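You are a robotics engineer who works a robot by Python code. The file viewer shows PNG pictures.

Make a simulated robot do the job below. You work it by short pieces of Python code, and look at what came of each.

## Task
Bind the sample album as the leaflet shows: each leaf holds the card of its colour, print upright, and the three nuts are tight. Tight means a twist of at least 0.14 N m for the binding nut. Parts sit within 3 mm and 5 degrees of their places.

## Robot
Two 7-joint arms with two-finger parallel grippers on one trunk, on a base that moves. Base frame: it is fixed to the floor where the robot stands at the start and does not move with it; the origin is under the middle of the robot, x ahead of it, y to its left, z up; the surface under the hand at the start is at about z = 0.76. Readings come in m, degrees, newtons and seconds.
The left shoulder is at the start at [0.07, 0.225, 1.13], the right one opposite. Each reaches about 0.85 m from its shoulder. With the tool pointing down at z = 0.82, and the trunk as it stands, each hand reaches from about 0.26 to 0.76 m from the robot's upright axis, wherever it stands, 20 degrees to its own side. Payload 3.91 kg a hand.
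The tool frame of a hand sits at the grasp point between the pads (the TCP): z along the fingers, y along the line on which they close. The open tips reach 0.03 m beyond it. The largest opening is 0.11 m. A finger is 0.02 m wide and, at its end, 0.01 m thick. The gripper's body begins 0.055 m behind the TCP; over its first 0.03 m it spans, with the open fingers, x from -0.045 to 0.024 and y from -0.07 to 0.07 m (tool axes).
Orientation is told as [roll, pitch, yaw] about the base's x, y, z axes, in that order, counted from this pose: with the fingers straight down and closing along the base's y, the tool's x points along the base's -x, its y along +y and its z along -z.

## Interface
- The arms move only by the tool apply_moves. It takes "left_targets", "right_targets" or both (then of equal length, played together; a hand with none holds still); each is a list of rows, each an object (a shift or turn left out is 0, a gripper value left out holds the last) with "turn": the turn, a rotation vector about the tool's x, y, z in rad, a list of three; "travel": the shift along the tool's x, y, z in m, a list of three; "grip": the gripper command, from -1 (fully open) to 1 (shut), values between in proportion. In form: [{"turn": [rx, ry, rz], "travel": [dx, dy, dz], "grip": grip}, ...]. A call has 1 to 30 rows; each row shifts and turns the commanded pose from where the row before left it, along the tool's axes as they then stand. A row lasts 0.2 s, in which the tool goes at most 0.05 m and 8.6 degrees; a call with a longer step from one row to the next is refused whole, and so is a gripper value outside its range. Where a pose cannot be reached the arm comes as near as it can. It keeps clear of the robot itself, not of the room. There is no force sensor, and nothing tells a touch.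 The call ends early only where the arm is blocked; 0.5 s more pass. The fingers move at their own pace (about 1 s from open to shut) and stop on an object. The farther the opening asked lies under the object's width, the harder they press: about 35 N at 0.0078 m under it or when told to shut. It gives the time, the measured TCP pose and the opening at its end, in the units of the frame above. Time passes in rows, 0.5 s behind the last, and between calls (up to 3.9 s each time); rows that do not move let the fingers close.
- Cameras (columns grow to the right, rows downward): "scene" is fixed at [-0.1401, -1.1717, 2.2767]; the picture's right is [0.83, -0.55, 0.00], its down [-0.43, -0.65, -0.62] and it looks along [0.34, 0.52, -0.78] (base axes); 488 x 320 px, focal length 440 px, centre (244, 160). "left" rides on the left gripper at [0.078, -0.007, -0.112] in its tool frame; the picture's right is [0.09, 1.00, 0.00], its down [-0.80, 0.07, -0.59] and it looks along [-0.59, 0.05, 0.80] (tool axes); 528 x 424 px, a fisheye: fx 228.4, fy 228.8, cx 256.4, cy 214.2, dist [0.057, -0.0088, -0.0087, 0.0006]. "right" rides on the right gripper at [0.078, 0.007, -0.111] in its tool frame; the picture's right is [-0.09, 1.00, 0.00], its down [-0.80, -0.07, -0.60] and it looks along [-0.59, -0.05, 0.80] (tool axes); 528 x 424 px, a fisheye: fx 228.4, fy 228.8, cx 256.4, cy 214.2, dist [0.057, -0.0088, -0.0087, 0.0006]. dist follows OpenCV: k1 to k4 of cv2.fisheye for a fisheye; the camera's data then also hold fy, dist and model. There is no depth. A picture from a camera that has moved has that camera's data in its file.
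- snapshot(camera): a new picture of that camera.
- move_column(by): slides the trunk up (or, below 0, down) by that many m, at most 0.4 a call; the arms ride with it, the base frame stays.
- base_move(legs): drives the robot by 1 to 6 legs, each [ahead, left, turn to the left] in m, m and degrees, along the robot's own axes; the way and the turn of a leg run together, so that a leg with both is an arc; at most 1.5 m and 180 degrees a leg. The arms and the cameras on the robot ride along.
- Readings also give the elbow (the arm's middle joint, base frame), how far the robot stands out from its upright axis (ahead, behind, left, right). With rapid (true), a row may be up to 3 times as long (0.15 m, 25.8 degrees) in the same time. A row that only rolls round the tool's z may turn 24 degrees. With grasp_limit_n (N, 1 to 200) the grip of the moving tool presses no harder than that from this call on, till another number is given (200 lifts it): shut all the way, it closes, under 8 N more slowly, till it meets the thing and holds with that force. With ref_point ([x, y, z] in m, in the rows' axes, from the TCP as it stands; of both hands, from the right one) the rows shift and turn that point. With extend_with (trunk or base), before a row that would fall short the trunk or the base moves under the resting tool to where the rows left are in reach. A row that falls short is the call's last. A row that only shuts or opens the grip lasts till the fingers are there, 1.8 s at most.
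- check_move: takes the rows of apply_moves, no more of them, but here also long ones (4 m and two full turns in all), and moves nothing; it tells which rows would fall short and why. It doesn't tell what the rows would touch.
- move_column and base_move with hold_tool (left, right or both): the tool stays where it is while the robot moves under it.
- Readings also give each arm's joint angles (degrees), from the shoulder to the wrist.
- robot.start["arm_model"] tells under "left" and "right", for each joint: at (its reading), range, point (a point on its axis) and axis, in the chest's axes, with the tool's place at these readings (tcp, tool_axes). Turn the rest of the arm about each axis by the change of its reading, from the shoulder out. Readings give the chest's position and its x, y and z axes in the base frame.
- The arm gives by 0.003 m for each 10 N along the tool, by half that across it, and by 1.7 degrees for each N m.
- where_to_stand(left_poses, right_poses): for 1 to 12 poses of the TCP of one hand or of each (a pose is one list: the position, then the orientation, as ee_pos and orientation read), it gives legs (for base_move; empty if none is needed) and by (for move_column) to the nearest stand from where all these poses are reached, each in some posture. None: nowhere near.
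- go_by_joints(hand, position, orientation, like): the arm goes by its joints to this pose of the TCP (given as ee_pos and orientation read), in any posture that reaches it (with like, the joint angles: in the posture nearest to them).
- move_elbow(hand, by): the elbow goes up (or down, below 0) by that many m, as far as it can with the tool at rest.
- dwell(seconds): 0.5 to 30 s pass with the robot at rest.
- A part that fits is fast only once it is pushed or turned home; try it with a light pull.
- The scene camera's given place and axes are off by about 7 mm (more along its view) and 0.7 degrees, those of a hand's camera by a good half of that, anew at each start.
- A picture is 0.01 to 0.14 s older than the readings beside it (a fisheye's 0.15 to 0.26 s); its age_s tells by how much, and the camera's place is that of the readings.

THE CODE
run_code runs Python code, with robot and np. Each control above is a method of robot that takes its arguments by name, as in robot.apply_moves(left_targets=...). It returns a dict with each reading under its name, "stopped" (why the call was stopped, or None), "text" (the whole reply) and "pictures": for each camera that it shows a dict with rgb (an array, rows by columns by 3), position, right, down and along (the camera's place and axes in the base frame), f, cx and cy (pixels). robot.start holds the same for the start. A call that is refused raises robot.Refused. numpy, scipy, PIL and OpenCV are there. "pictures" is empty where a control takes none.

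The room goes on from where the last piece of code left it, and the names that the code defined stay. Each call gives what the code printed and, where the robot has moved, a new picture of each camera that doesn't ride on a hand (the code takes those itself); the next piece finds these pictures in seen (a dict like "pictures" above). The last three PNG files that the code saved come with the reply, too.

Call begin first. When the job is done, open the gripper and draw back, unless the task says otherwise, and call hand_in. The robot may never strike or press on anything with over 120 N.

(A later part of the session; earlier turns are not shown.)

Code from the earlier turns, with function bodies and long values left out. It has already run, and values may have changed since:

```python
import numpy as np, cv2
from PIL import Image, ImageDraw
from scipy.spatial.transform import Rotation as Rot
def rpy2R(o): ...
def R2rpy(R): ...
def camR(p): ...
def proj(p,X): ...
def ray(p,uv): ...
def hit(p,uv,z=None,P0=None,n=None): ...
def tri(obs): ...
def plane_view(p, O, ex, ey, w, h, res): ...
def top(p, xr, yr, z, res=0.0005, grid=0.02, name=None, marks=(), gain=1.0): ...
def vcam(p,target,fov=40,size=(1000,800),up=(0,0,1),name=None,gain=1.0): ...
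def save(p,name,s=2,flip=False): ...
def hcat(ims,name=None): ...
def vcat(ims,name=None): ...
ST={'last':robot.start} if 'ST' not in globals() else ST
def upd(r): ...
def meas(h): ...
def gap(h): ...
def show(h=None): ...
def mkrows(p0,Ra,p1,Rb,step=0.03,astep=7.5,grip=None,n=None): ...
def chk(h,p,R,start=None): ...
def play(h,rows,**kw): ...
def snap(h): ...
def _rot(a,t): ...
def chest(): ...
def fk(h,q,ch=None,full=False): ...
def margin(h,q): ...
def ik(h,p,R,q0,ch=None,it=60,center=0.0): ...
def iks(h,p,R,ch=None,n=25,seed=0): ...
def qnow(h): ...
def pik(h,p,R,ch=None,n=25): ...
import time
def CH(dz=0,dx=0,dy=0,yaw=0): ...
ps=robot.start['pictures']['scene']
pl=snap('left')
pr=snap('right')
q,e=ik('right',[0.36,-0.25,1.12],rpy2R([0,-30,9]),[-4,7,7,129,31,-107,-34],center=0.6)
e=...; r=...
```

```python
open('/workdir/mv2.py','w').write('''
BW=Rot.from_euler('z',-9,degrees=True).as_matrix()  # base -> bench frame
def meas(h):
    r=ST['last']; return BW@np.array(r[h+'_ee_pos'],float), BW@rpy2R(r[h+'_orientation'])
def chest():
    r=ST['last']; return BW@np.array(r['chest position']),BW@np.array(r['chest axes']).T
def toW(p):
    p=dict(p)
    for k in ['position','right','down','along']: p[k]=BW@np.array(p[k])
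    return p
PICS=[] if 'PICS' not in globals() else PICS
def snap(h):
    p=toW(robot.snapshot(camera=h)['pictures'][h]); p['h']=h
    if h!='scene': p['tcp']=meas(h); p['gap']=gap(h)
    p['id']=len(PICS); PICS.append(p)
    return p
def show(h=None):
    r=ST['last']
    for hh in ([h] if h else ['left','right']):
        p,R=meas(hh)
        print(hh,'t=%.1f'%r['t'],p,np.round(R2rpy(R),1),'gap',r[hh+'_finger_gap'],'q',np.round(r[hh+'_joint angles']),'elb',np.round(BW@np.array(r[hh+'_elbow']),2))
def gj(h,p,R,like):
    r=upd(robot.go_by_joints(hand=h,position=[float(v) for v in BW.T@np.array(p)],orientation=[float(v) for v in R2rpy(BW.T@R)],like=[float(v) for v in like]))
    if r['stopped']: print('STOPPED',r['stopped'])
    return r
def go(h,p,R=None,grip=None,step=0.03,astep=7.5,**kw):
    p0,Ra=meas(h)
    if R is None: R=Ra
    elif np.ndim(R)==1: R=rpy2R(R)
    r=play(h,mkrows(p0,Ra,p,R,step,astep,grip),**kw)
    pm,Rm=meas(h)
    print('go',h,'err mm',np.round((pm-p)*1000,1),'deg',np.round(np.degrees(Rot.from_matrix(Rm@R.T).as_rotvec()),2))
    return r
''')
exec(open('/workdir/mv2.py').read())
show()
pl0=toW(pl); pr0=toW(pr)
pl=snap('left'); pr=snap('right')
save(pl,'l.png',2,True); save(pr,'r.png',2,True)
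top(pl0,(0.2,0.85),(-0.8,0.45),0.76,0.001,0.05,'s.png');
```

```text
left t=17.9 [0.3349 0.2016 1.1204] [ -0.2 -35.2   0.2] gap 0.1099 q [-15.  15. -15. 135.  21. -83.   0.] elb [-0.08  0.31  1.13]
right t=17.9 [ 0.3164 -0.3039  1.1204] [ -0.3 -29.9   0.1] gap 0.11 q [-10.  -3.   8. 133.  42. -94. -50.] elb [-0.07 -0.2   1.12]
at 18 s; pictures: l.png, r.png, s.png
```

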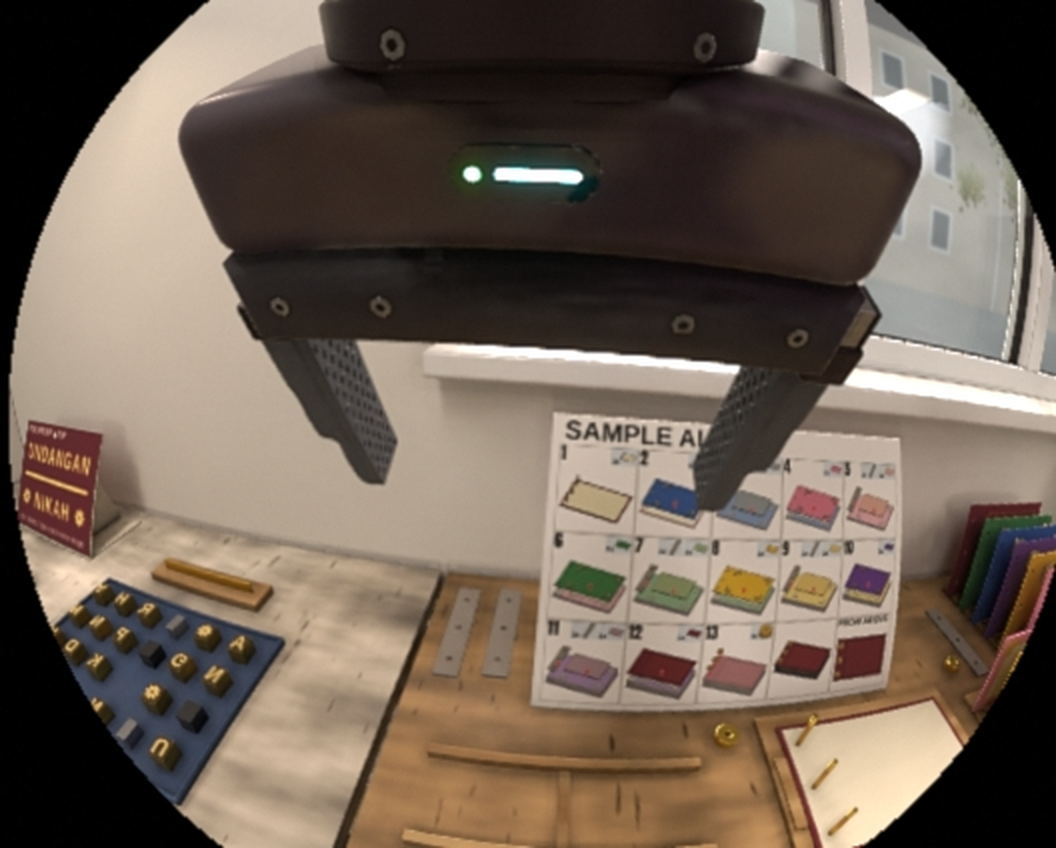

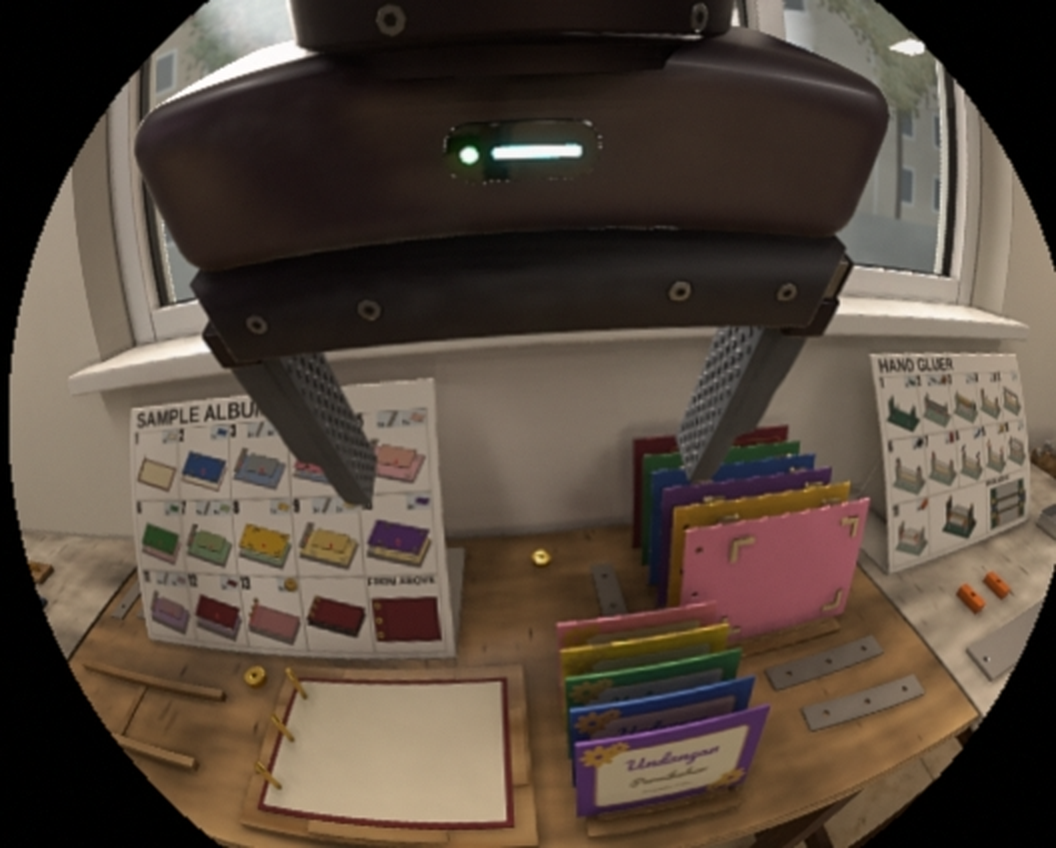

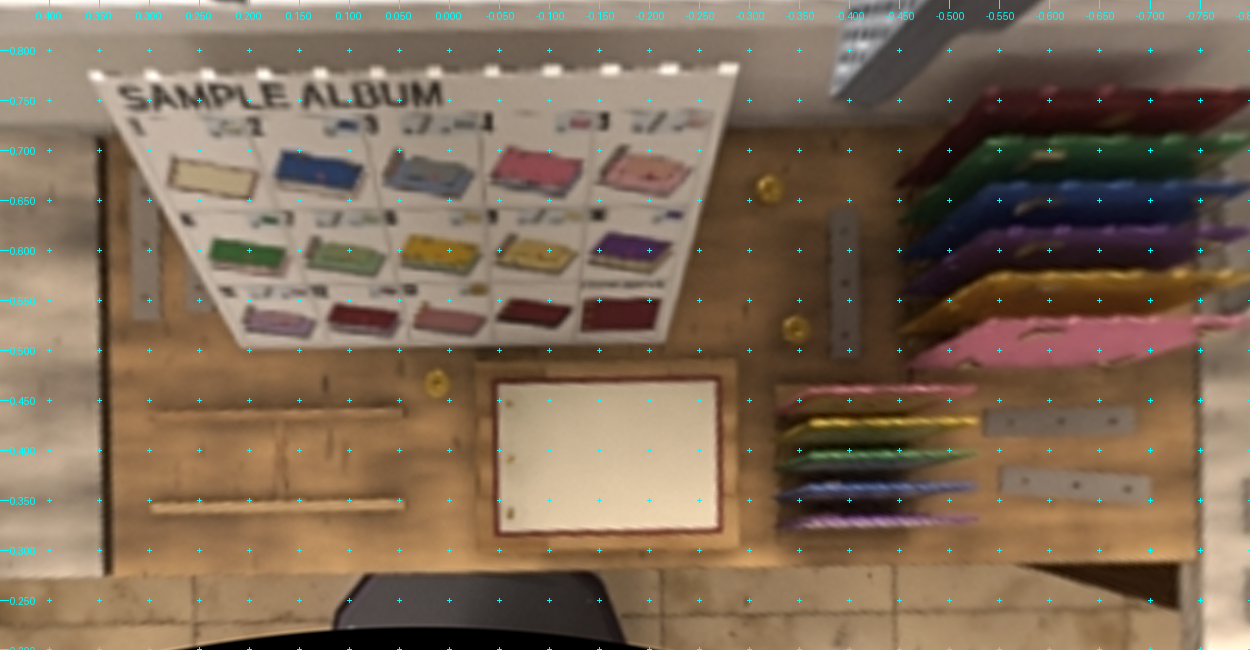

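```python
def uf(U,V,s=2): return np.array([527.5-(U+0.5)/s,423.5-(V+0.5)/s])
TL,_=tri([(pl,uf(554,412)),(pr,uf(131,408)),(pl0,uf(306,518))]); print(TL,_)
TR,_=tri([(pl,uf(900,437)),(pr,uf(434,378)),(pl0,uf(646,499))]); print(TR,_)
BL,_=tri([(pl,uf(530,705)),(pr,uf(148,640)),(pl0,uf(367,670))]); print(BL,_)
BR,_=tri([(pl,uf(888,688)),(pr,uf(455,656)),(pl0,uf(631,656))]); print(BR,_)
chk_=lambda h,p,o: print(robot.check_move(**{h+'_targets':mkrows(*meas(h),p,rpy2R(o) if np.ndim(o)==1 else o,0.045,8)[:30]})['text'])
chk_('left',[0.49,0.11,1.02],[0,-50,0])
```

```text
[0.6514 0.2069 1.0286] [array([-0.34,  1.2 ]), array([-1.23, -0.72]), array([ 1.23, -0.78])]
[ 0.6576 -0.2111  1.0277] [array([-0.3 ,  0.55]), array([-0.11, -0.7 ]), array([0.28, 0.15])]
[0.499  0.2055 0.7692] [array([-0.48, -0.04]), array([-1.11,  0.29]), array([ 1.04, -0.65])]
[ 0.506  -0.2131  0.7685] [array([-0.32,  0.64]), array([-0.88, -0.39]), array([ 0.81, -0.2 ])]
every row is in reach
at 18 s; pictures: scene
```

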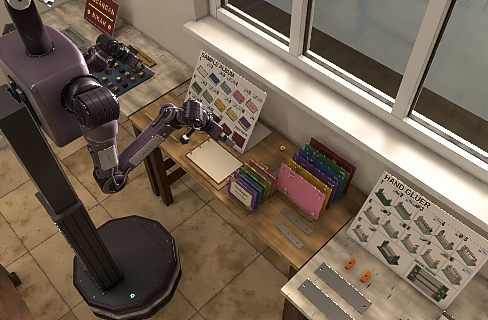

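```python
LO=(TL+TR+BL+BR)/4; Lx=(TR+BR-TL-BL); Lx/=np.linalg.norm(Lx); Ly=(BL+BR-TL-TR); Ly-=Lx*(Ly@Lx); Ly/=np.linalg.norm(Ly); Ln=-np.cross(Lx,Ly); print(LO,Ln)
CAM={'left':np.array([0.078,-0.007,-0.112]),'right':np.array([0.078,0.007,-0.111])}
Rv=rpy2R([0,-50,0])
lp=[]
def leafpose(a,b,d=0.195):
    c=LO+Lx*a+Ly*b+Ln*d; p=c-Rv@CAM['left']; tip=p+Rv@np.array([0,0,0.03]); return p,(tip-LO)@Ln
for a,b in [(-0.12,-0.06),(0,-0.06),(0.12,-0.06)]:
    p,cl=leafpose(a,b); print(p,cl)
    if a>0.1: 
        go('right',[0.33,-0.42,1.12])
    go('left',p,Rv); lp.append(snap('left'))
show()
for i,a in enumerate([-0.12,0,0.12]):
    Image.fromarray(plane_view(lp[i],LO+Lx*a+Ly*-0.04,Lx,Ly,0.2,0.2,0.0002)).save('p%d.png'%i)
```

```text
[ 0.5785 -0.003   0.8985] [-0.8626 -0.0145  0.5057]
[0.5747 0.1216 1.0369] 0.041876734831287246
go left err mm [ 0. -2. -2.] deg [0.32 0.3  0.08]
[0.5765 0.0016 1.0366] 0.04187673483128731
go left err mm [-0.1 -2.   1.8] deg [0.  0.  0.2]
[ 0.5784 -0.1184  1.0364] 0.04187673483128717
go right err mm [-2.1 -1.5 -0.3] deg [0.  0.  0.1]
go left err mm [-3.7 -1.2 -1.2] deg [-0.06 -0.    0.02]
left t=26.8 [ 0.5748 -0.1196  1.0352] [ -0.1 -50.    0.1] gap 0.1099 q [ 50. -13. -68.  41.   9. -53.  62.] elb [0.19 0.14 1.24]
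right t=26.8 [ 0.3279 -0.4214  1.1196] [ -0.2 -29.9   0. ] gap 0.11 q [   7.   -7.   33.  121.   40. -101.  -73.] elb [ 0.02 -0.19  1.12]
at 27 s; pictures: scene, p0.png, p1.png, p2.png
```

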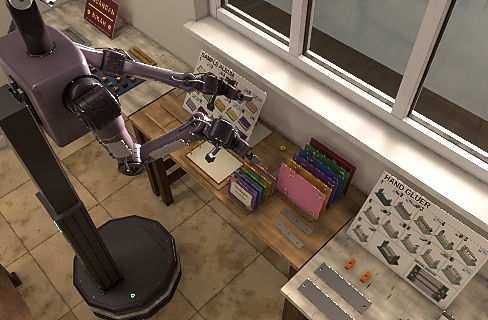

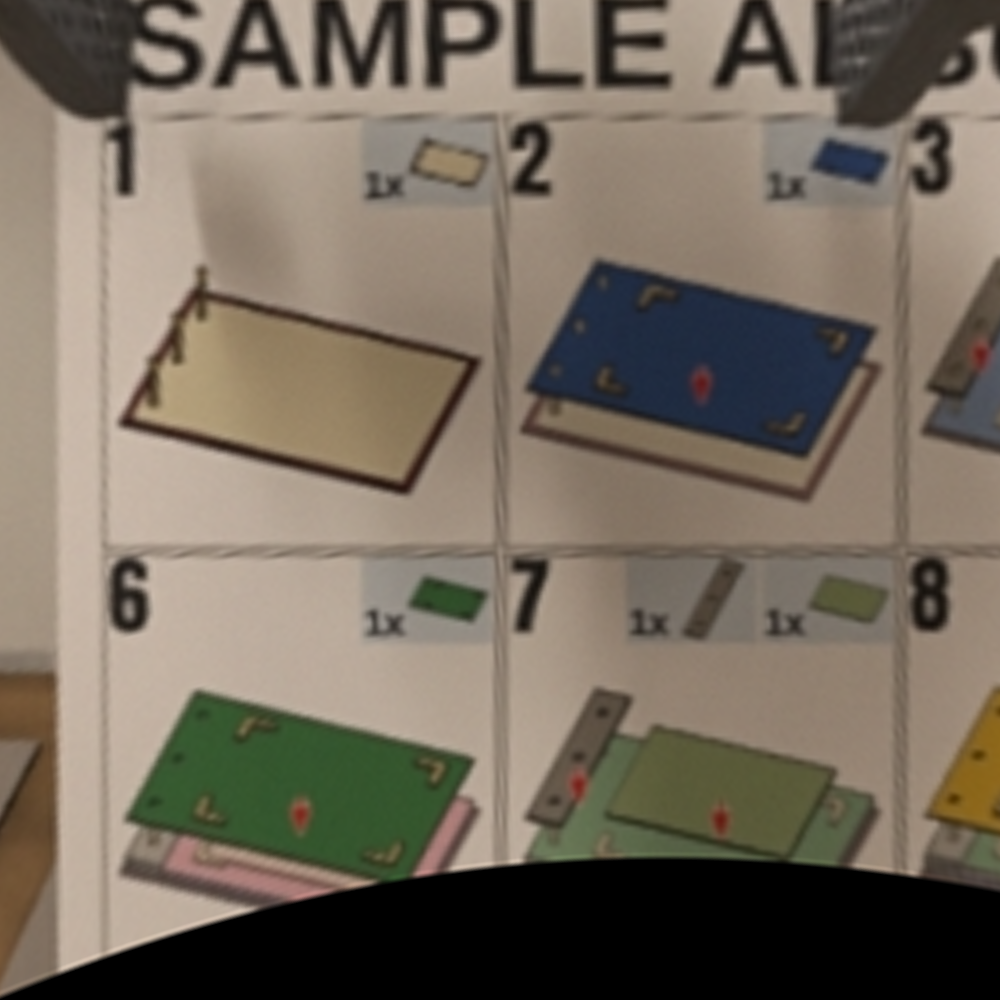

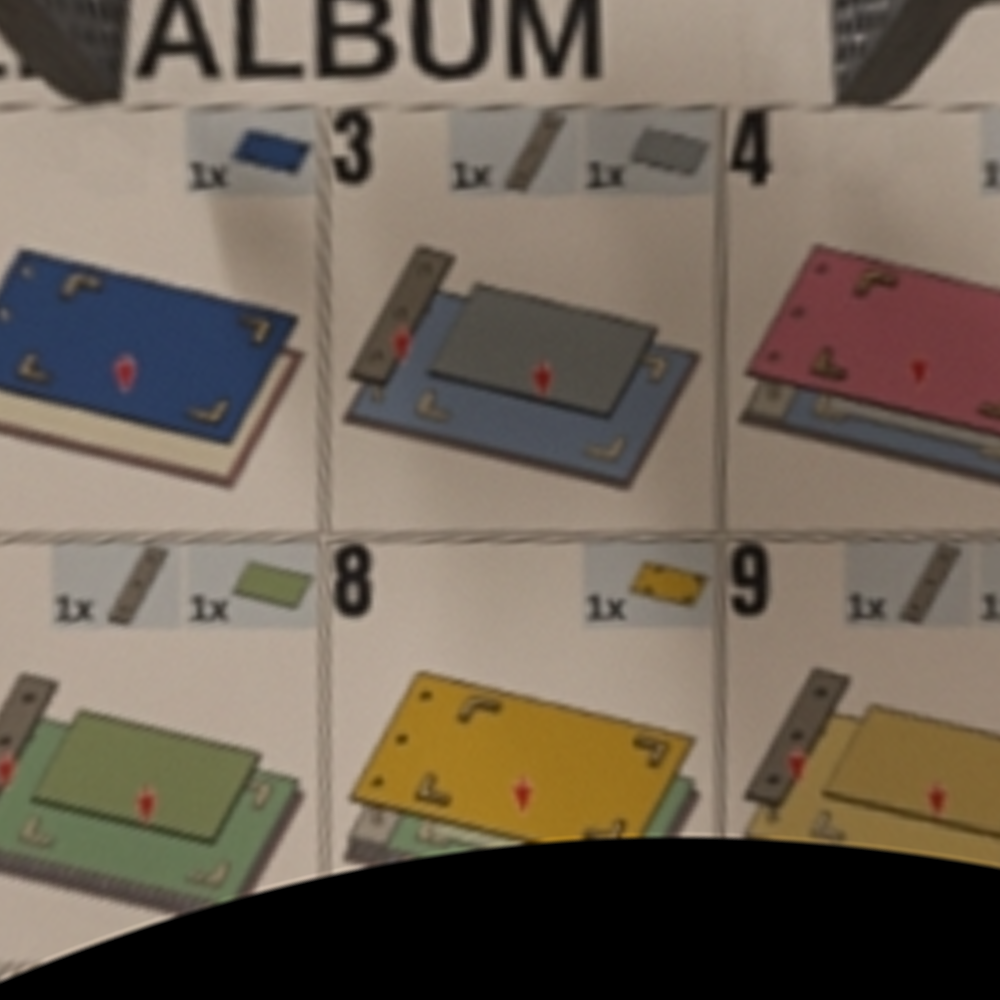

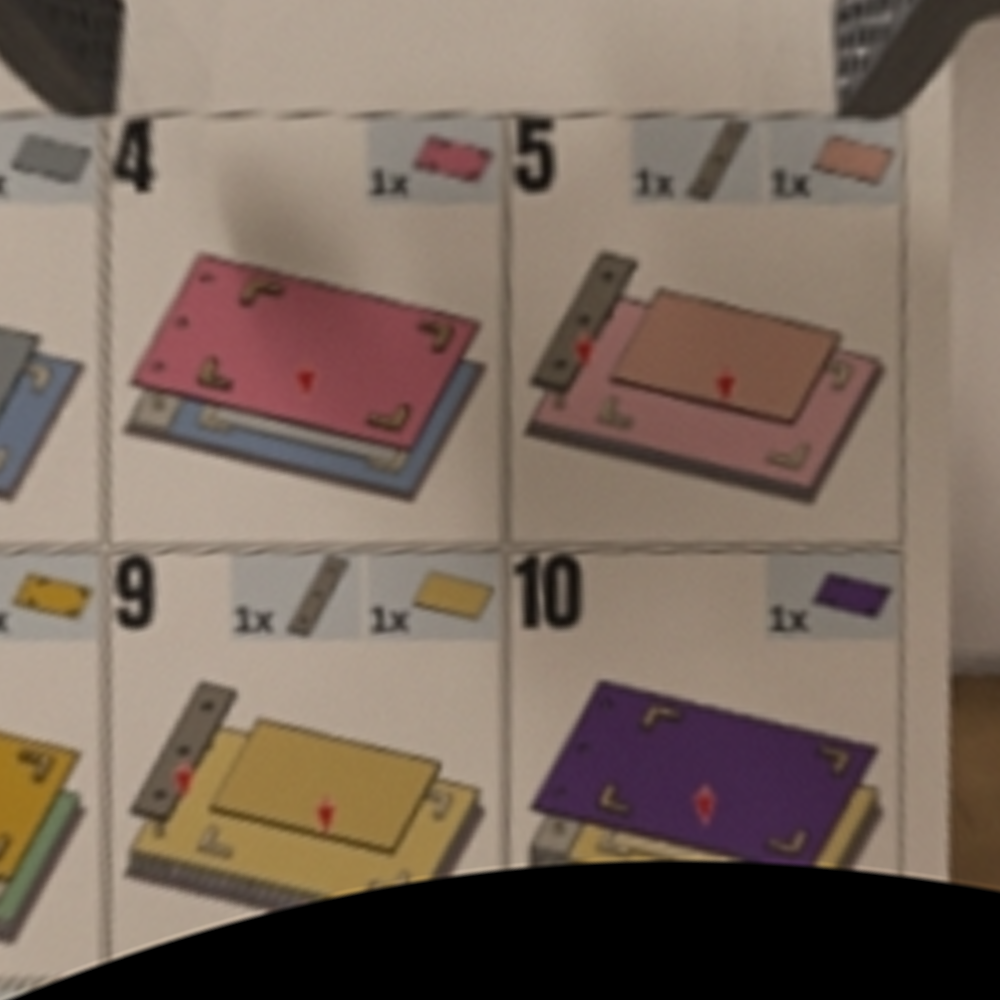

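```python
lp2=[]
for a,b in [(0.12,0.075),(0,0.075),(-0.12,0.075)]:
    p,cl=leafpose(a,b); print(p,cl)
    go('left',p,Rv); lp2.append(snap('left'))
show()
for i,a in enumerate([0.12,0,-0.12]):
    Image.fromarray(plane_view(lp2[i],LO+Lx*a+Ly*0.07,Lx,Ly,0.2,0.17,0.0002)).save('p%d.png'%i)
```

```text
[ 0.5102 -0.1193  0.9199] 0.04187673483128725
go left err mm [6.9 2.1 6.5] deg [ 0.   0.1 -0.5]
[0.5083 0.0007 0.9202] 0.0418767348312872
go left err mm [-0.  -3.3  0.8] deg [ 0.13 -0.   -0.05]
[0.5064 0.1207 0.9204] 0.04187673483128733
go left err mm [-2.   2.2  1.6] deg [-0.32 -0.1   0.32]
left t=31.9 [0.5044 0.1229 0.922 ] [ -0.5 -50.1   0.7] gap 0.1099 q [ 47.  30. -93.  75.   7. -45.  89.] elb [0.17 0.36 1.23]
right t=31.9 [ 0.329  -0.42    1.1204] [ -0.2 -29.9   0. ] gap 0.11 q [   7.   -7.   34.  121.   40. -101.  -73.] elb [ 0.02 -0.2   1.13]
at 32 s; pictures: scene, p0.png, p1.png, p2.png
```

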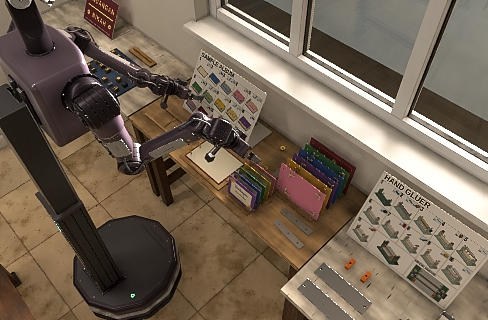

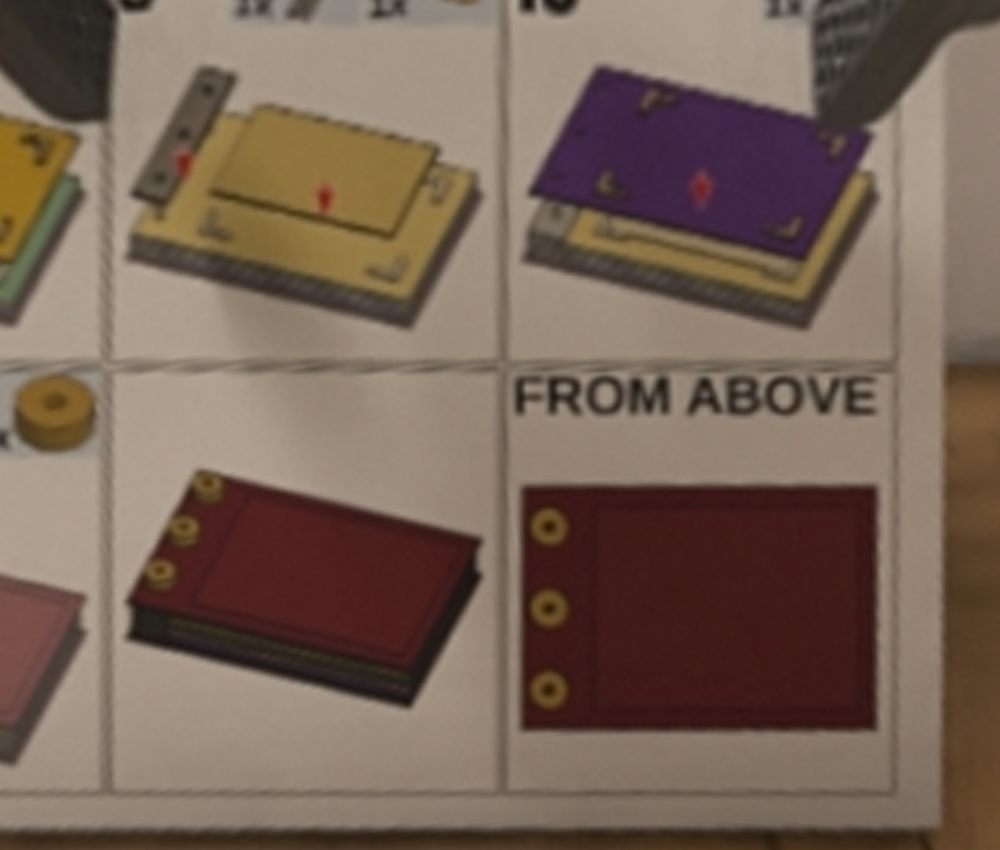

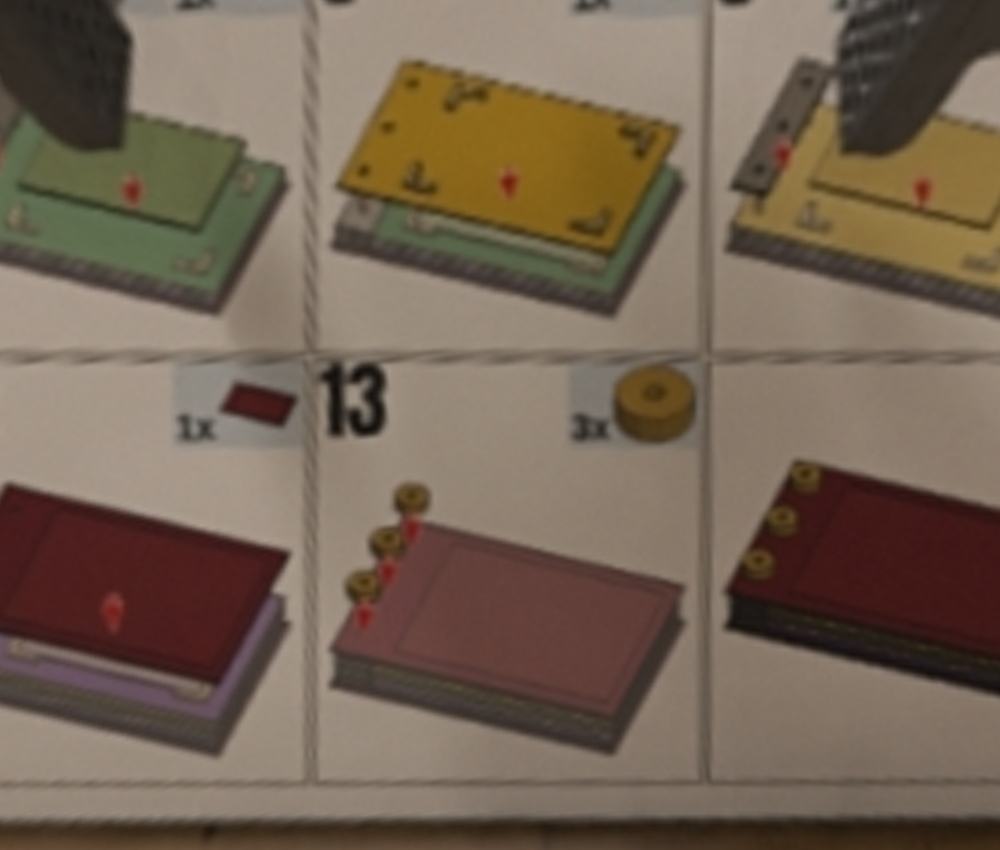

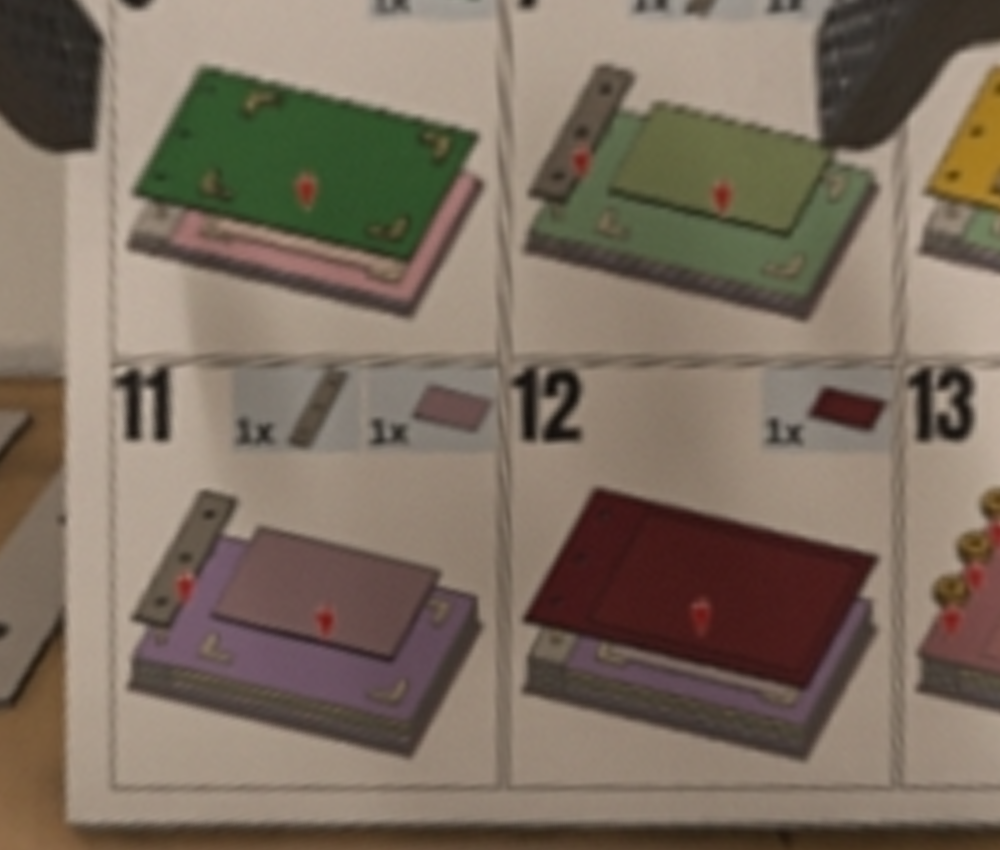

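```python
for i in range(3):
    upd(robot.dwell(seconds=0.5)); show('left')
go('left',[0.42,0.12,0.95],[0,-20,0]); show('left')
for i in range(4):
    upd(robot.dwell(seconds=0.5)); show('left')
for i in range(3):
    play('left',[{'travel':[0,0,0]}]); show('left')
for i in range(4):
    play('left',[{'travel':[0,0.001,0]}]); show('left')
p=snap('left'); print(p['position'],p['tcp'][0]+p['tcp'][1]@CAM['left'],p['age_s'])
p=snap('left'); print(p['position'],p['tcp'][0]+p['tcp'][1]@CAM['left'],p['age_s'])
print(ST['last']['left_ee_pos'],ST['last']['left_orientation'],robot.snapshot(camera='left')['pictures']['left']['position'].tolist())
save(p,'l.png',2,True)
```

```text
left t=32.4 [0.5042 0.1232 0.922 ] [ -0.4 -50.2   0.8] gap 0.1099 q [ 47.  30. -93.  75.   7. -46.  89.] elb [0.17 0.36 1.23]
left t=32.9 [0.5043 0.123  0.922 ] [ -0.4 -50.2   0.8] gap 0.1099 q [ 47.  30. -93.  75.   7. -46.  89.] elb [0.17 0.36 1.23]
left t=33.4 [0.5043 0.123  0.922 ] [ -0.4 -50.2   0.8] gap 0.1099 q [ 47.  30. -93.  75.   7. -46.  89.] elb [0.17 0.36 1.23]
go left err mm [ 1.6  0.1 -2.5] deg [-0.09 -0.1  -0.13]
left t=35.6 [0.4216 0.1201 0.9475] [ -0.1 -20.1  -0.1] gap 0.1099 q [ 39.  30. -60.  84. -58. -52. 111.] elb [0.15 0.37 1.22]
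left t=36.1 [0.4208 0.1208 0.9493] [ -0.2 -20.1  -0.1] gap 0.1099 q [ 39.  30. -60.  85. -58. -52. 111.] elb [0.14 0.37 1.22]
left t=36.6 [0.4208 0.1209 0.9492] [ -0.2 -20.1  -0.1] gap 0.1099 q [ 39.  30. -60.  85. -58. -52. 111.] elb [0.14 0.37 1.22]
left t=37.1 [0.4208 0.1209 0.9492] [ -0.2 -20.1  -0.1] gap 0.1099 q [ 39.  30. -60.  85. -58. -52. 111.] elb [0.14 0.37 1.22]
left t=37.6 [0.4208 0.1209 0.9493] [ -0.2 -20.1  -0.1] gap 0.1099 q [ 39.  30. -60.  85. -58. -52. 111.] elb [0.14 0.37 1.22]
left t=37.9 [0.4208 0.1209 0.9493] [ -0.2 -20.1  -0.1] gap 0.1099 q [ 39.  30. -60.  85. -58. -52. 111.] elb [0.14 0.37 1.22]
left t=38.2 [0.4208 0.1209 0.9493] [ -0.2 -20.1  -0.1] gap 0.1099 q [ 39.  30. -60.  85. -58. -52. 111.] elb [0.14 0.37 1.22]
left t=38.5 [0.4208 0.1209 0.9493] [ -0.2 -20.1  -0.1] gap 0.1099 q [ 39.  30. -60.  85. -58. -52. 111.] elb [0.14 0.37 1.22]
left t=38.8 [0.4209 0.1208 0.9493] [ -0.2 -20.1  -0.1] gap 0.1099 q [ 39.  30. -60.  85. -58. -52. 111.] elb [0.14 0.37 1.22]
left t=39.2 [0.4217 0.122  0.9493] [ -0.1 -20.1  -0.1] gap 0.1099 q [ 39.  30. -60.  85. -58. -52. 111.] elb [0.15 0.37 1.22]
left t=39.6 [0.4216 0.122  0.9493] [ -0.2 -20.1  -0.1] gap 0.1099 q [ 39.  30. -60.  85. -58. -52. 111.] elb [0.15 0.37 1.22]
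left t=40.2 [0.4207 0.1243 0.9486] [ -0.2 -20.1  -0.1] gap 0.1099 q [ 39.  30. -60.  85. -58. -52. 111.] elb [0.14 0.37 1.22]
[0.3099 0.1177 1.0268] [0.309  0.1179 1.027 ] 0.204
[0.3099 0.1177 1.0268] [0.309  0.1179 1.027 ] 0.204
[0.3961, 0.1886, 0.9486] [-0.2, -20.1, 8.9] [0.2877, 0.1647, 1.0268]
at 40 s; pictures: scene, l.png
```

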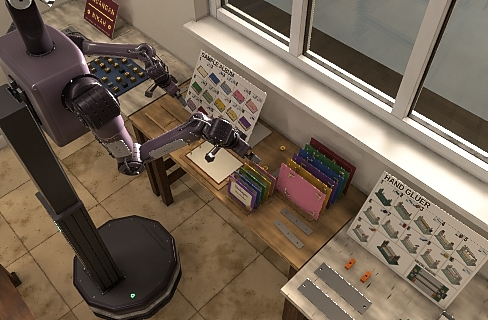

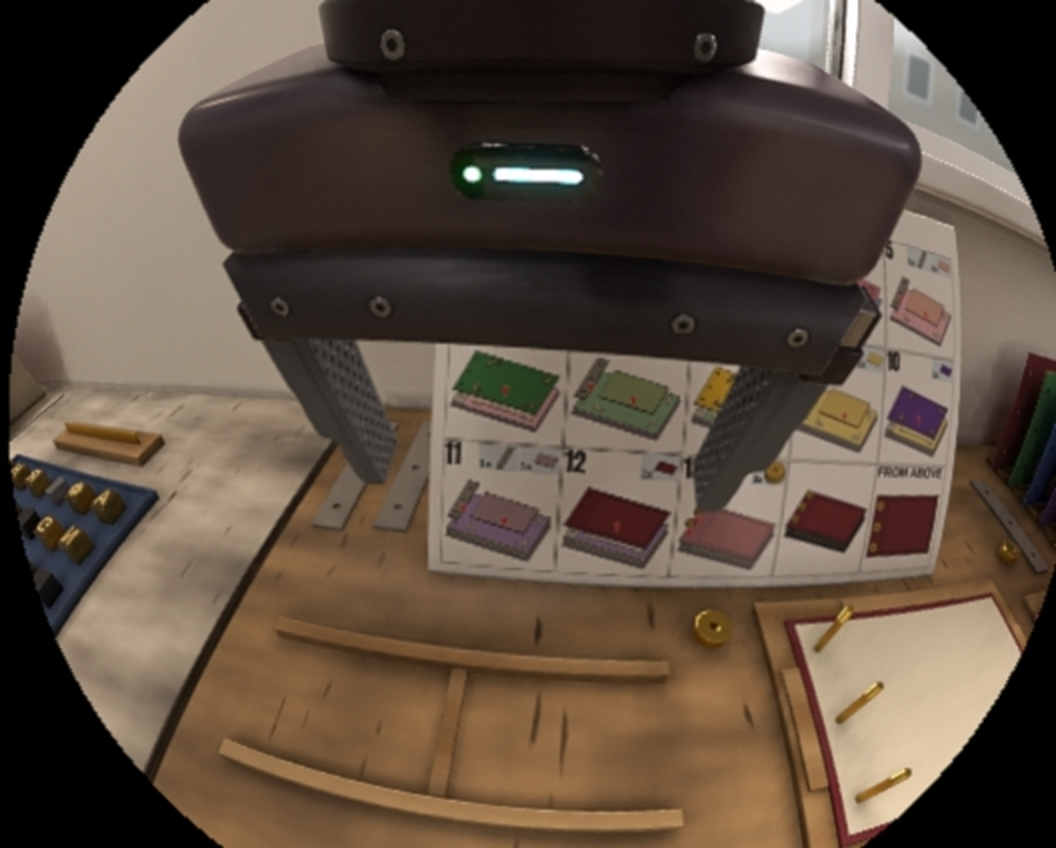

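```python
def Rax(z,y):
    z=np.array(z,float); z/=np.linalg.norm(z); y=np.array(y,float); y-=z*(y@z); y/=np.linalg.norm(y); return np.c_[np.cross(y,z),y,z]
def CH(x,y,z,yaw=0): return np.array([x,y,z]),Rot.from_euler('z',yaw,degrees=True).as_matrix()
seedL=[np.array(s,float) for s in [[20,20,-30,80,0,-75,40],[0,20,-30,100,0,-10,-60],[0,20,-30,100,0,-10,100],[20,20,-30,80,0,-75,-60]]]
seedR=[np.array(s,float) for s in [[20,15,10,70,0,-85,-90],[20,15,10,70,0,-85,80],[0,20,-30,100,0,-10,0]]]
def best(h,p,R,ch):
    b=(-1,None)
    for s in (seedL if h=='left' else seedR):
        q,e=ik(h,p,R,s,ch,it=35,center=0.6)
        if e<1e-3 and margin(h,q).min()>b[0]: b=(margin(h,q).min(),q)
    return b
keys=[('right',[0.67,-0.57,0.92],rpy2R([0,0,90])),('right',[0.5,-0.57,1.0],rpy2R([0,0,90])),('right',[0.33,-0.42,0.88],rpy2R([0,0,90])),('right',[0.33,-0.42,0.96],rpy2R([0,0,90])),
('left',[0.31,-0.2,0.80],Rax([1,0,0],[0,0,1])),('left',[0.31,-0.2,0.80],Rax([1,0,0],[0,0,-1])),('left',[0.395,-0.18,0.81],rpy2R([0,0,90])),('left',[0.395,-0.18,0.81],rpy2R([0,0,-90])),('left',[0.39,-0.06,0.81],rpy2R([0,0,0])),('right',[0.42,-0.06,0.9],rpy2R([0,0,0]))]
t=time.time()
for x in [-0.05,-0.12]:
  for y in [-0.2,-0.3]:
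    for z in [1.25,1.33,1.41]:
        print(x,y,z,[int(best(h,p,R,CH(x,y,z))[0]) for h,p,R in keys])
print(time.time()-t)
```

```text
-0.05 -0.2 1.25 [-1, 8, 15, 11, 21, 20, 20, 19, 15, 0]
-0.05 -0.2 1.33 [-1, 13, 20, 15, 10, 9, 23, 20, 23, 1]
-0.05 -0.2 1.41 [-1, 18, 23, 20, 2, 2, 24, 26, 29, 1]
-0.05 -0.3 1.25 [-1, 11, 19, 18, 35, 34, 21, 20, 17, -1]
-0.05 -0.3 1.33 [-1, 15, 20, 19, 25, 23, 25, 23, 23, -1]
-0.05 -0.3 1.41 [-1, 19, 25, 20, 12, 12, 33, 33, 33, -1]
-0.12 -0.2 1.25 [-1, 9, 16, 13, 20, 19, 20, 19, 16, -1]
-0.12 -0.2 1.33 [-1, 14, 20, 16, 8, 7, 21, 19, 22, -1]
-0.12 -0.2 1.41 [-1, 29, 23, 20, -1, -1, 11, 14, 31, -1]
-0.12 -0.3 1.25 [-1, 11, 19, 18, 34, 32, 22, 20, 18, -1]
-0.12 -0.3 1.33 [-1, 15, 20, 19, 24, 21, 27, 23, 25, -1]
-0.12 -0.3 1.41 [-1, 20, 22, 20, 11, 11, 27, 27, 31, -1]
6.629683494567871
at 40 s; pictures: none, as the robot has not moved
```

```python
def rowsto(h,p,R,step=0.03,astep=7.5,grip=None):
    p0,Ra=meas(h); return mkrows(p0,Ra,p,R,step,astep,grip)
def toR(h,R):
    if R is None: return meas(h)[1]
    return rpy2R(R) if np.ndim(R)==1 else R
def ok(h,p,R=None):
    R=toR(h,R); rows=rowsto(h,p,R,0.04,8)
    if len(rows)>30: rows=mkrows(*meas(h),p,R,n=30)
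    t=robot.check_move(**{h+'_targets':rows})['text']
    if 'every row is in reach' not in t: print('CHECK',t); return False
    return True
def go(h,p,R=None,grip=None,step=0.03,astep=7.5,settle=0.5,check=True,q=False,**kw):
    R=toR(h,R); p=np.array(p,float)
    if check and not ok(h,p,R): raise RuntimeError('not reachable')
    r=play(h,rowsto(h,p,R,step,astep,grip),**kw)
    if r['stopped']: show(h); raise RuntimeError('stopped: '+str(r['stopped']))
    if settle: upd(robot.dwell(seconds=settle))
    pm,Rm=meas(h)
    if not q: print('go',h,np.round(pm,4),'err',np.round((pm-p)*1000,1),'deg',np.round(np.degrees(Rot.from_matrix(Rm@R.T).as_rotvec()),2),'q',np.round(qnow(h)).astype(int),'gap',gap(h))
    return r
calL=[]
for p,o in [([0.42,0.16,0.90],[0,0,0]),([0.44,0.02,0.91],[0,0,0]),([0.44,-0.10,0.91],[0,0,0]),([0.40,-0.10,0.90],[0,0,-45]),([0.38,-0.08,0.90],[0,0,-90]),([0.38,0.08,0.92],[0,0,-90]),([0.38,0.08,0.92],[0,0,-20])]:
    go('left',p,o); calL.append(snap('left'))
save(calL[1],'l.png',2,True); save(calL[4],'r.png',2,True); save(calL[2],'s.png',2,True)
```

```text
go left [0.4199 0.1601 0.9011] err [-0.1  0.1  1.1] deg [ 0.3  0.3 -0.3] q [ 45  20 -56  56 -74 -42 106] gap 0.1099
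go left [0.4408 0.0199 0.9076] err [ 0.8 -0.1 -2.4] deg [0.  0.  0.2] q [ 52  -3 -57  33 -67 -46 104] gap 0.1099
CHECK left hand would fall short: row 2, 3 (row 2: the arm would meet the robot's body; short by 0.015 m and 0.0 degrees; the last pose is in reach with the trunk moved by -0.2 m; with extend_with the robot looks for a place from which the rows are in reach)
Traceback (most recent call last):
  File "code15", line 24, in <module>
    go('left',p,o); calL.append(snap('left'))
    ~~^^^^^^^^^^^^
  File "code15", line 15, in go
    if check and not ok(h,p,R): raise RuntimeError('not reachable')
                                ^^^^^^^^^^^^^^^^^^^^^^^^^^^^^^^^^^^
RuntimeError: not reachable
at 44 s; pictures: scene
```

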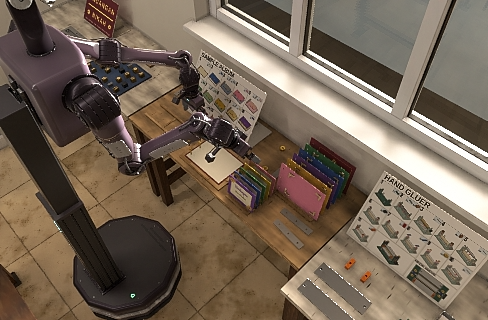

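```python
save(calL[0],'l.png',2,True); save(calL[1],'r.png',2,True)
go('left',[0.33,0.2,1.04],[0,-10,0])
def basepos():
    b=ST['last']['robot x, y, heading']; return np.r_[(BW@np.array([b[0],b[1],0]))[:2],b[2]-9]
def baseto(x,y,yaw=0,**kw):
    b=basepos(); d=Rot.from_euler('z',-b[2],degrees=True).apply([x-b[0],y-b[1],0])
    r=upd(robot.base_move(legs=[[float(d[0]),float(d[1]),float(yaw-b[2])]],**kw))
    if r['stopped']: print('STOPPED',r['stopped'])
    upd(robot.dwell(seconds=0.5)); print('base',basepos(),'chest',chest()[0])
baseto(-0.07,-0.28)
upd(robot.move_column(by=-0.04)); show()
```

```text
go left [0.3279 0.2008 1.0419] err [-2.1  0.8  1.9] deg [-0.1   0.2   0.38] q [ 64  52 -82 112 -78 -28 146] gap 0.1099
base [-0.0682 -0.2813 -0.1   ] chest [-0.0631 -0.2798  1.4199]
left t=51.6 [ 0.3645 -0.0865  1.0032] [-0.1 -9.9  0.4] gap 0.1099 q [ 64.  52. -82. 112. -78. -28. 146.] elb [0.19 0.17 1.3 ]
right t=51.6 [ 0.3615 -0.7084  1.0807] [ -0.3 -29.9   0.1] gap 0.11 q [   7.   -7.   33.  121.   41. -101.  -74.] elb [ 0.06 -0.48  1.09]
at 52 s; pictures: scene, l.png, r.png
```

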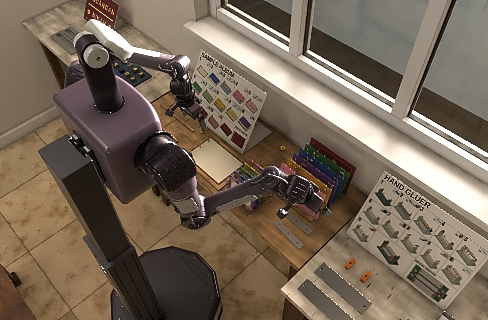

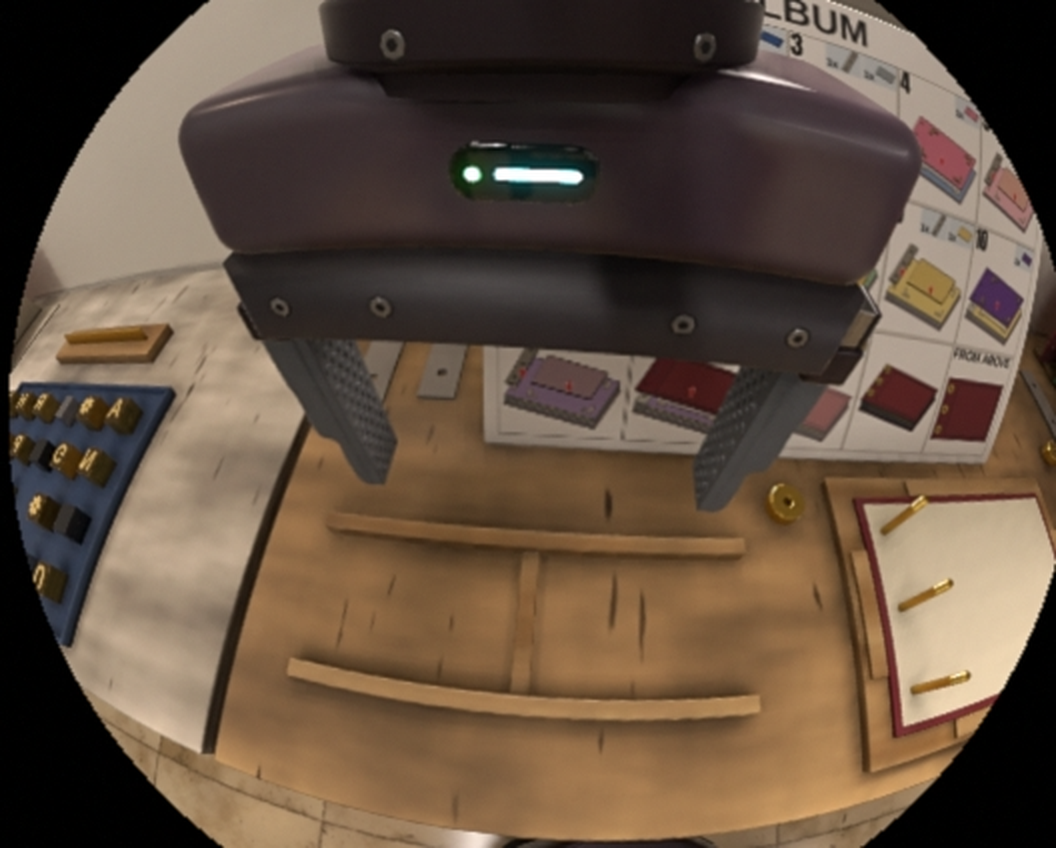

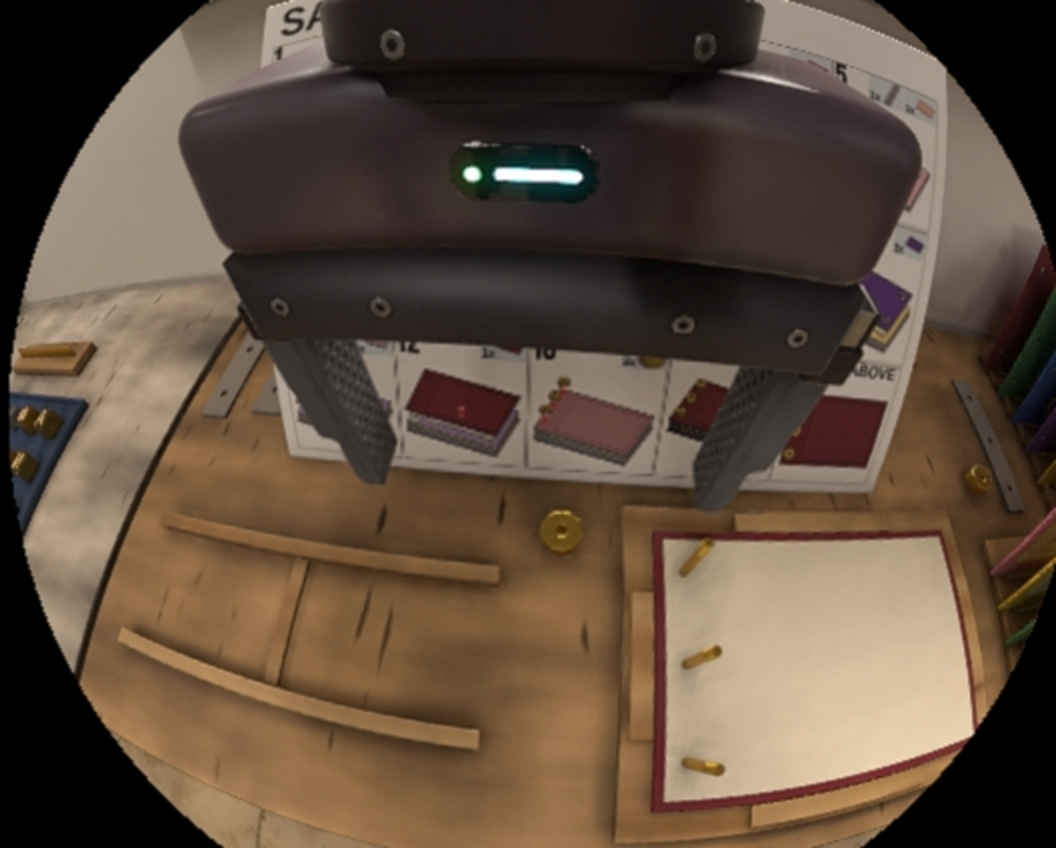

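```python
go('left',[0.39,-0.06,0.95],[0,0,0])
r=upd(robot.move_elbow(hand='left',by=-0.15)); show('left')
calL2=[]
for p,o in [([0.44,-0.10,0.90],[0,0,0]),([0.44,-0.20,0.92],[0,0,0]),([0.40,-0.12,0.90],[0,0,-45]),([0.38,-0.10,0.90],[0,0,-90]),([0.38,0.04,0.92],[0,0,-90]),([0.38,-0.05,0.92],[0,-25,0]),([0.38,-0.05,0.92],[0,0,45]),([0.38,-0.02,0.91],[0,0,90]),([0.36,-0.12,0.92],[0,0,90]),([0.35,-0.06,0.92],[0,0,140]),([0.35,-0.06,0.92],[0,0,180])]:
    if not ok('left',p,o): continue
    go('left',p,o); calL2.append(snap('left'))
save(calL2[1],'l.png',2,True); save(calL2[3],'r.png',2,True); save(calL2[-1],'s.png',2,True)
```

```text
go left [ 0.3911 -0.0619  0.9487] err [ 1.1 -1.9 -1.3] deg [-0.2 -0.2 -0. ] q [ 65  46 -87  92 -75 -18 133] gap 0.1099
left t=54.8 [ 0.391  -0.0619  0.9487] [-0.2 -0.1  0. ] gap 0.1099 q [ 52.  44. -67.  90. -83. -27. 129.] elb [0.18 0.14 1.24]
go left [ 0.4413 -0.0992  0.9018] err [1.3 0.8 1.8] deg [ 0.3  0.2 -0.1] q [ 60  32 -82  71 -73 -21 124] gap 0.1099
go left [ 0.4367 -0.2007  0.9199] err [-3.3 -0.7 -0.1] deg [ 0.   0.2 -0.1] q [ 62  19 -83  67 -77 -24 134] gap 0.1099
go left [ 0.4012 -0.1198  0.8979] err [ 1.2  0.2 -2.1] deg [-0.28 -0.57  0.1 ] q [ 62  34 -90  82 -69 -21  89] gap 0.1099
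go left [ 0.3793 -0.0985  0.9005] err [-0.7  1.5  0.5] deg [0.1 0.3 0.3] q [ 67  39 -98  88 -66 -17  48] gap 0.1099
go left [0.3813 0.0414 0.918 ] err [ 1.3  1.4 -2. ] deg [ 0.1  0.3 -0.1] q [ 69  57 -99  89 -63 -11  30] gap 0.1099
go left [ 0.3803 -0.0516  0.9214] err [ 0.3 -1.6  1.4] deg [-0.27 -0.2  -0.13] q [ 50  60 -88 109 -37 -42 116] gap 0.1099
go left [ 0.3791 -0.0498  0.9199] err [-0.9  0.2 -0.1] deg [ 0.21 -0.07 -0.1 ] q [ 54  47 -76  91 -76 -24 173] gap 0.1099
CHECK left hand would fall short: row 2, 3, 4, 5, 6 (row 2: joint 5, 7 at its end (1 is at the shoulder); short by 0.004 m and 8.0 degrees; another posture of the arm reaches the last pose; with extend_with the robot looks for a place from which the rows are in reach)
CHECK left hand would fall short: row 1, 2, 3, 4, 5, 6 (row 1: joint 5, 7 at its end (1 is at the shoulder); short by 0.005 m and 3.0 degrees; another posture of the arm reaches the last pose; with extend_with the robot looks for a place from which the rows are in reach)
CHECK left hand would fall short: row 2, 3, 4, 5, 6, 7, 8, 9, 10, 11, 12 (row 2: joint 5, 7 at its end (1 is at the shoulder); short by 0.003 m and 8.0 degrees; another posture of the arm reaches the last pose; with extend_with the robot looks for a place from which the rows are in reach)
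CHECK left hand would fall short: row 2, 3, 4, 5, 6, 7, 8, 9, 10, 11, 12, 13, 14, 15, 16, 17 (row 2: joint 5, 7 at its end (1 is at the shoulder); short by 0.002 m and 8.0 degrees; another posture of the arm reaches the last pose; with extend_with the robot looks for a place from which the rows are in reach)
at 71 s; pictures: scene, l.png, r.png, s.png
```

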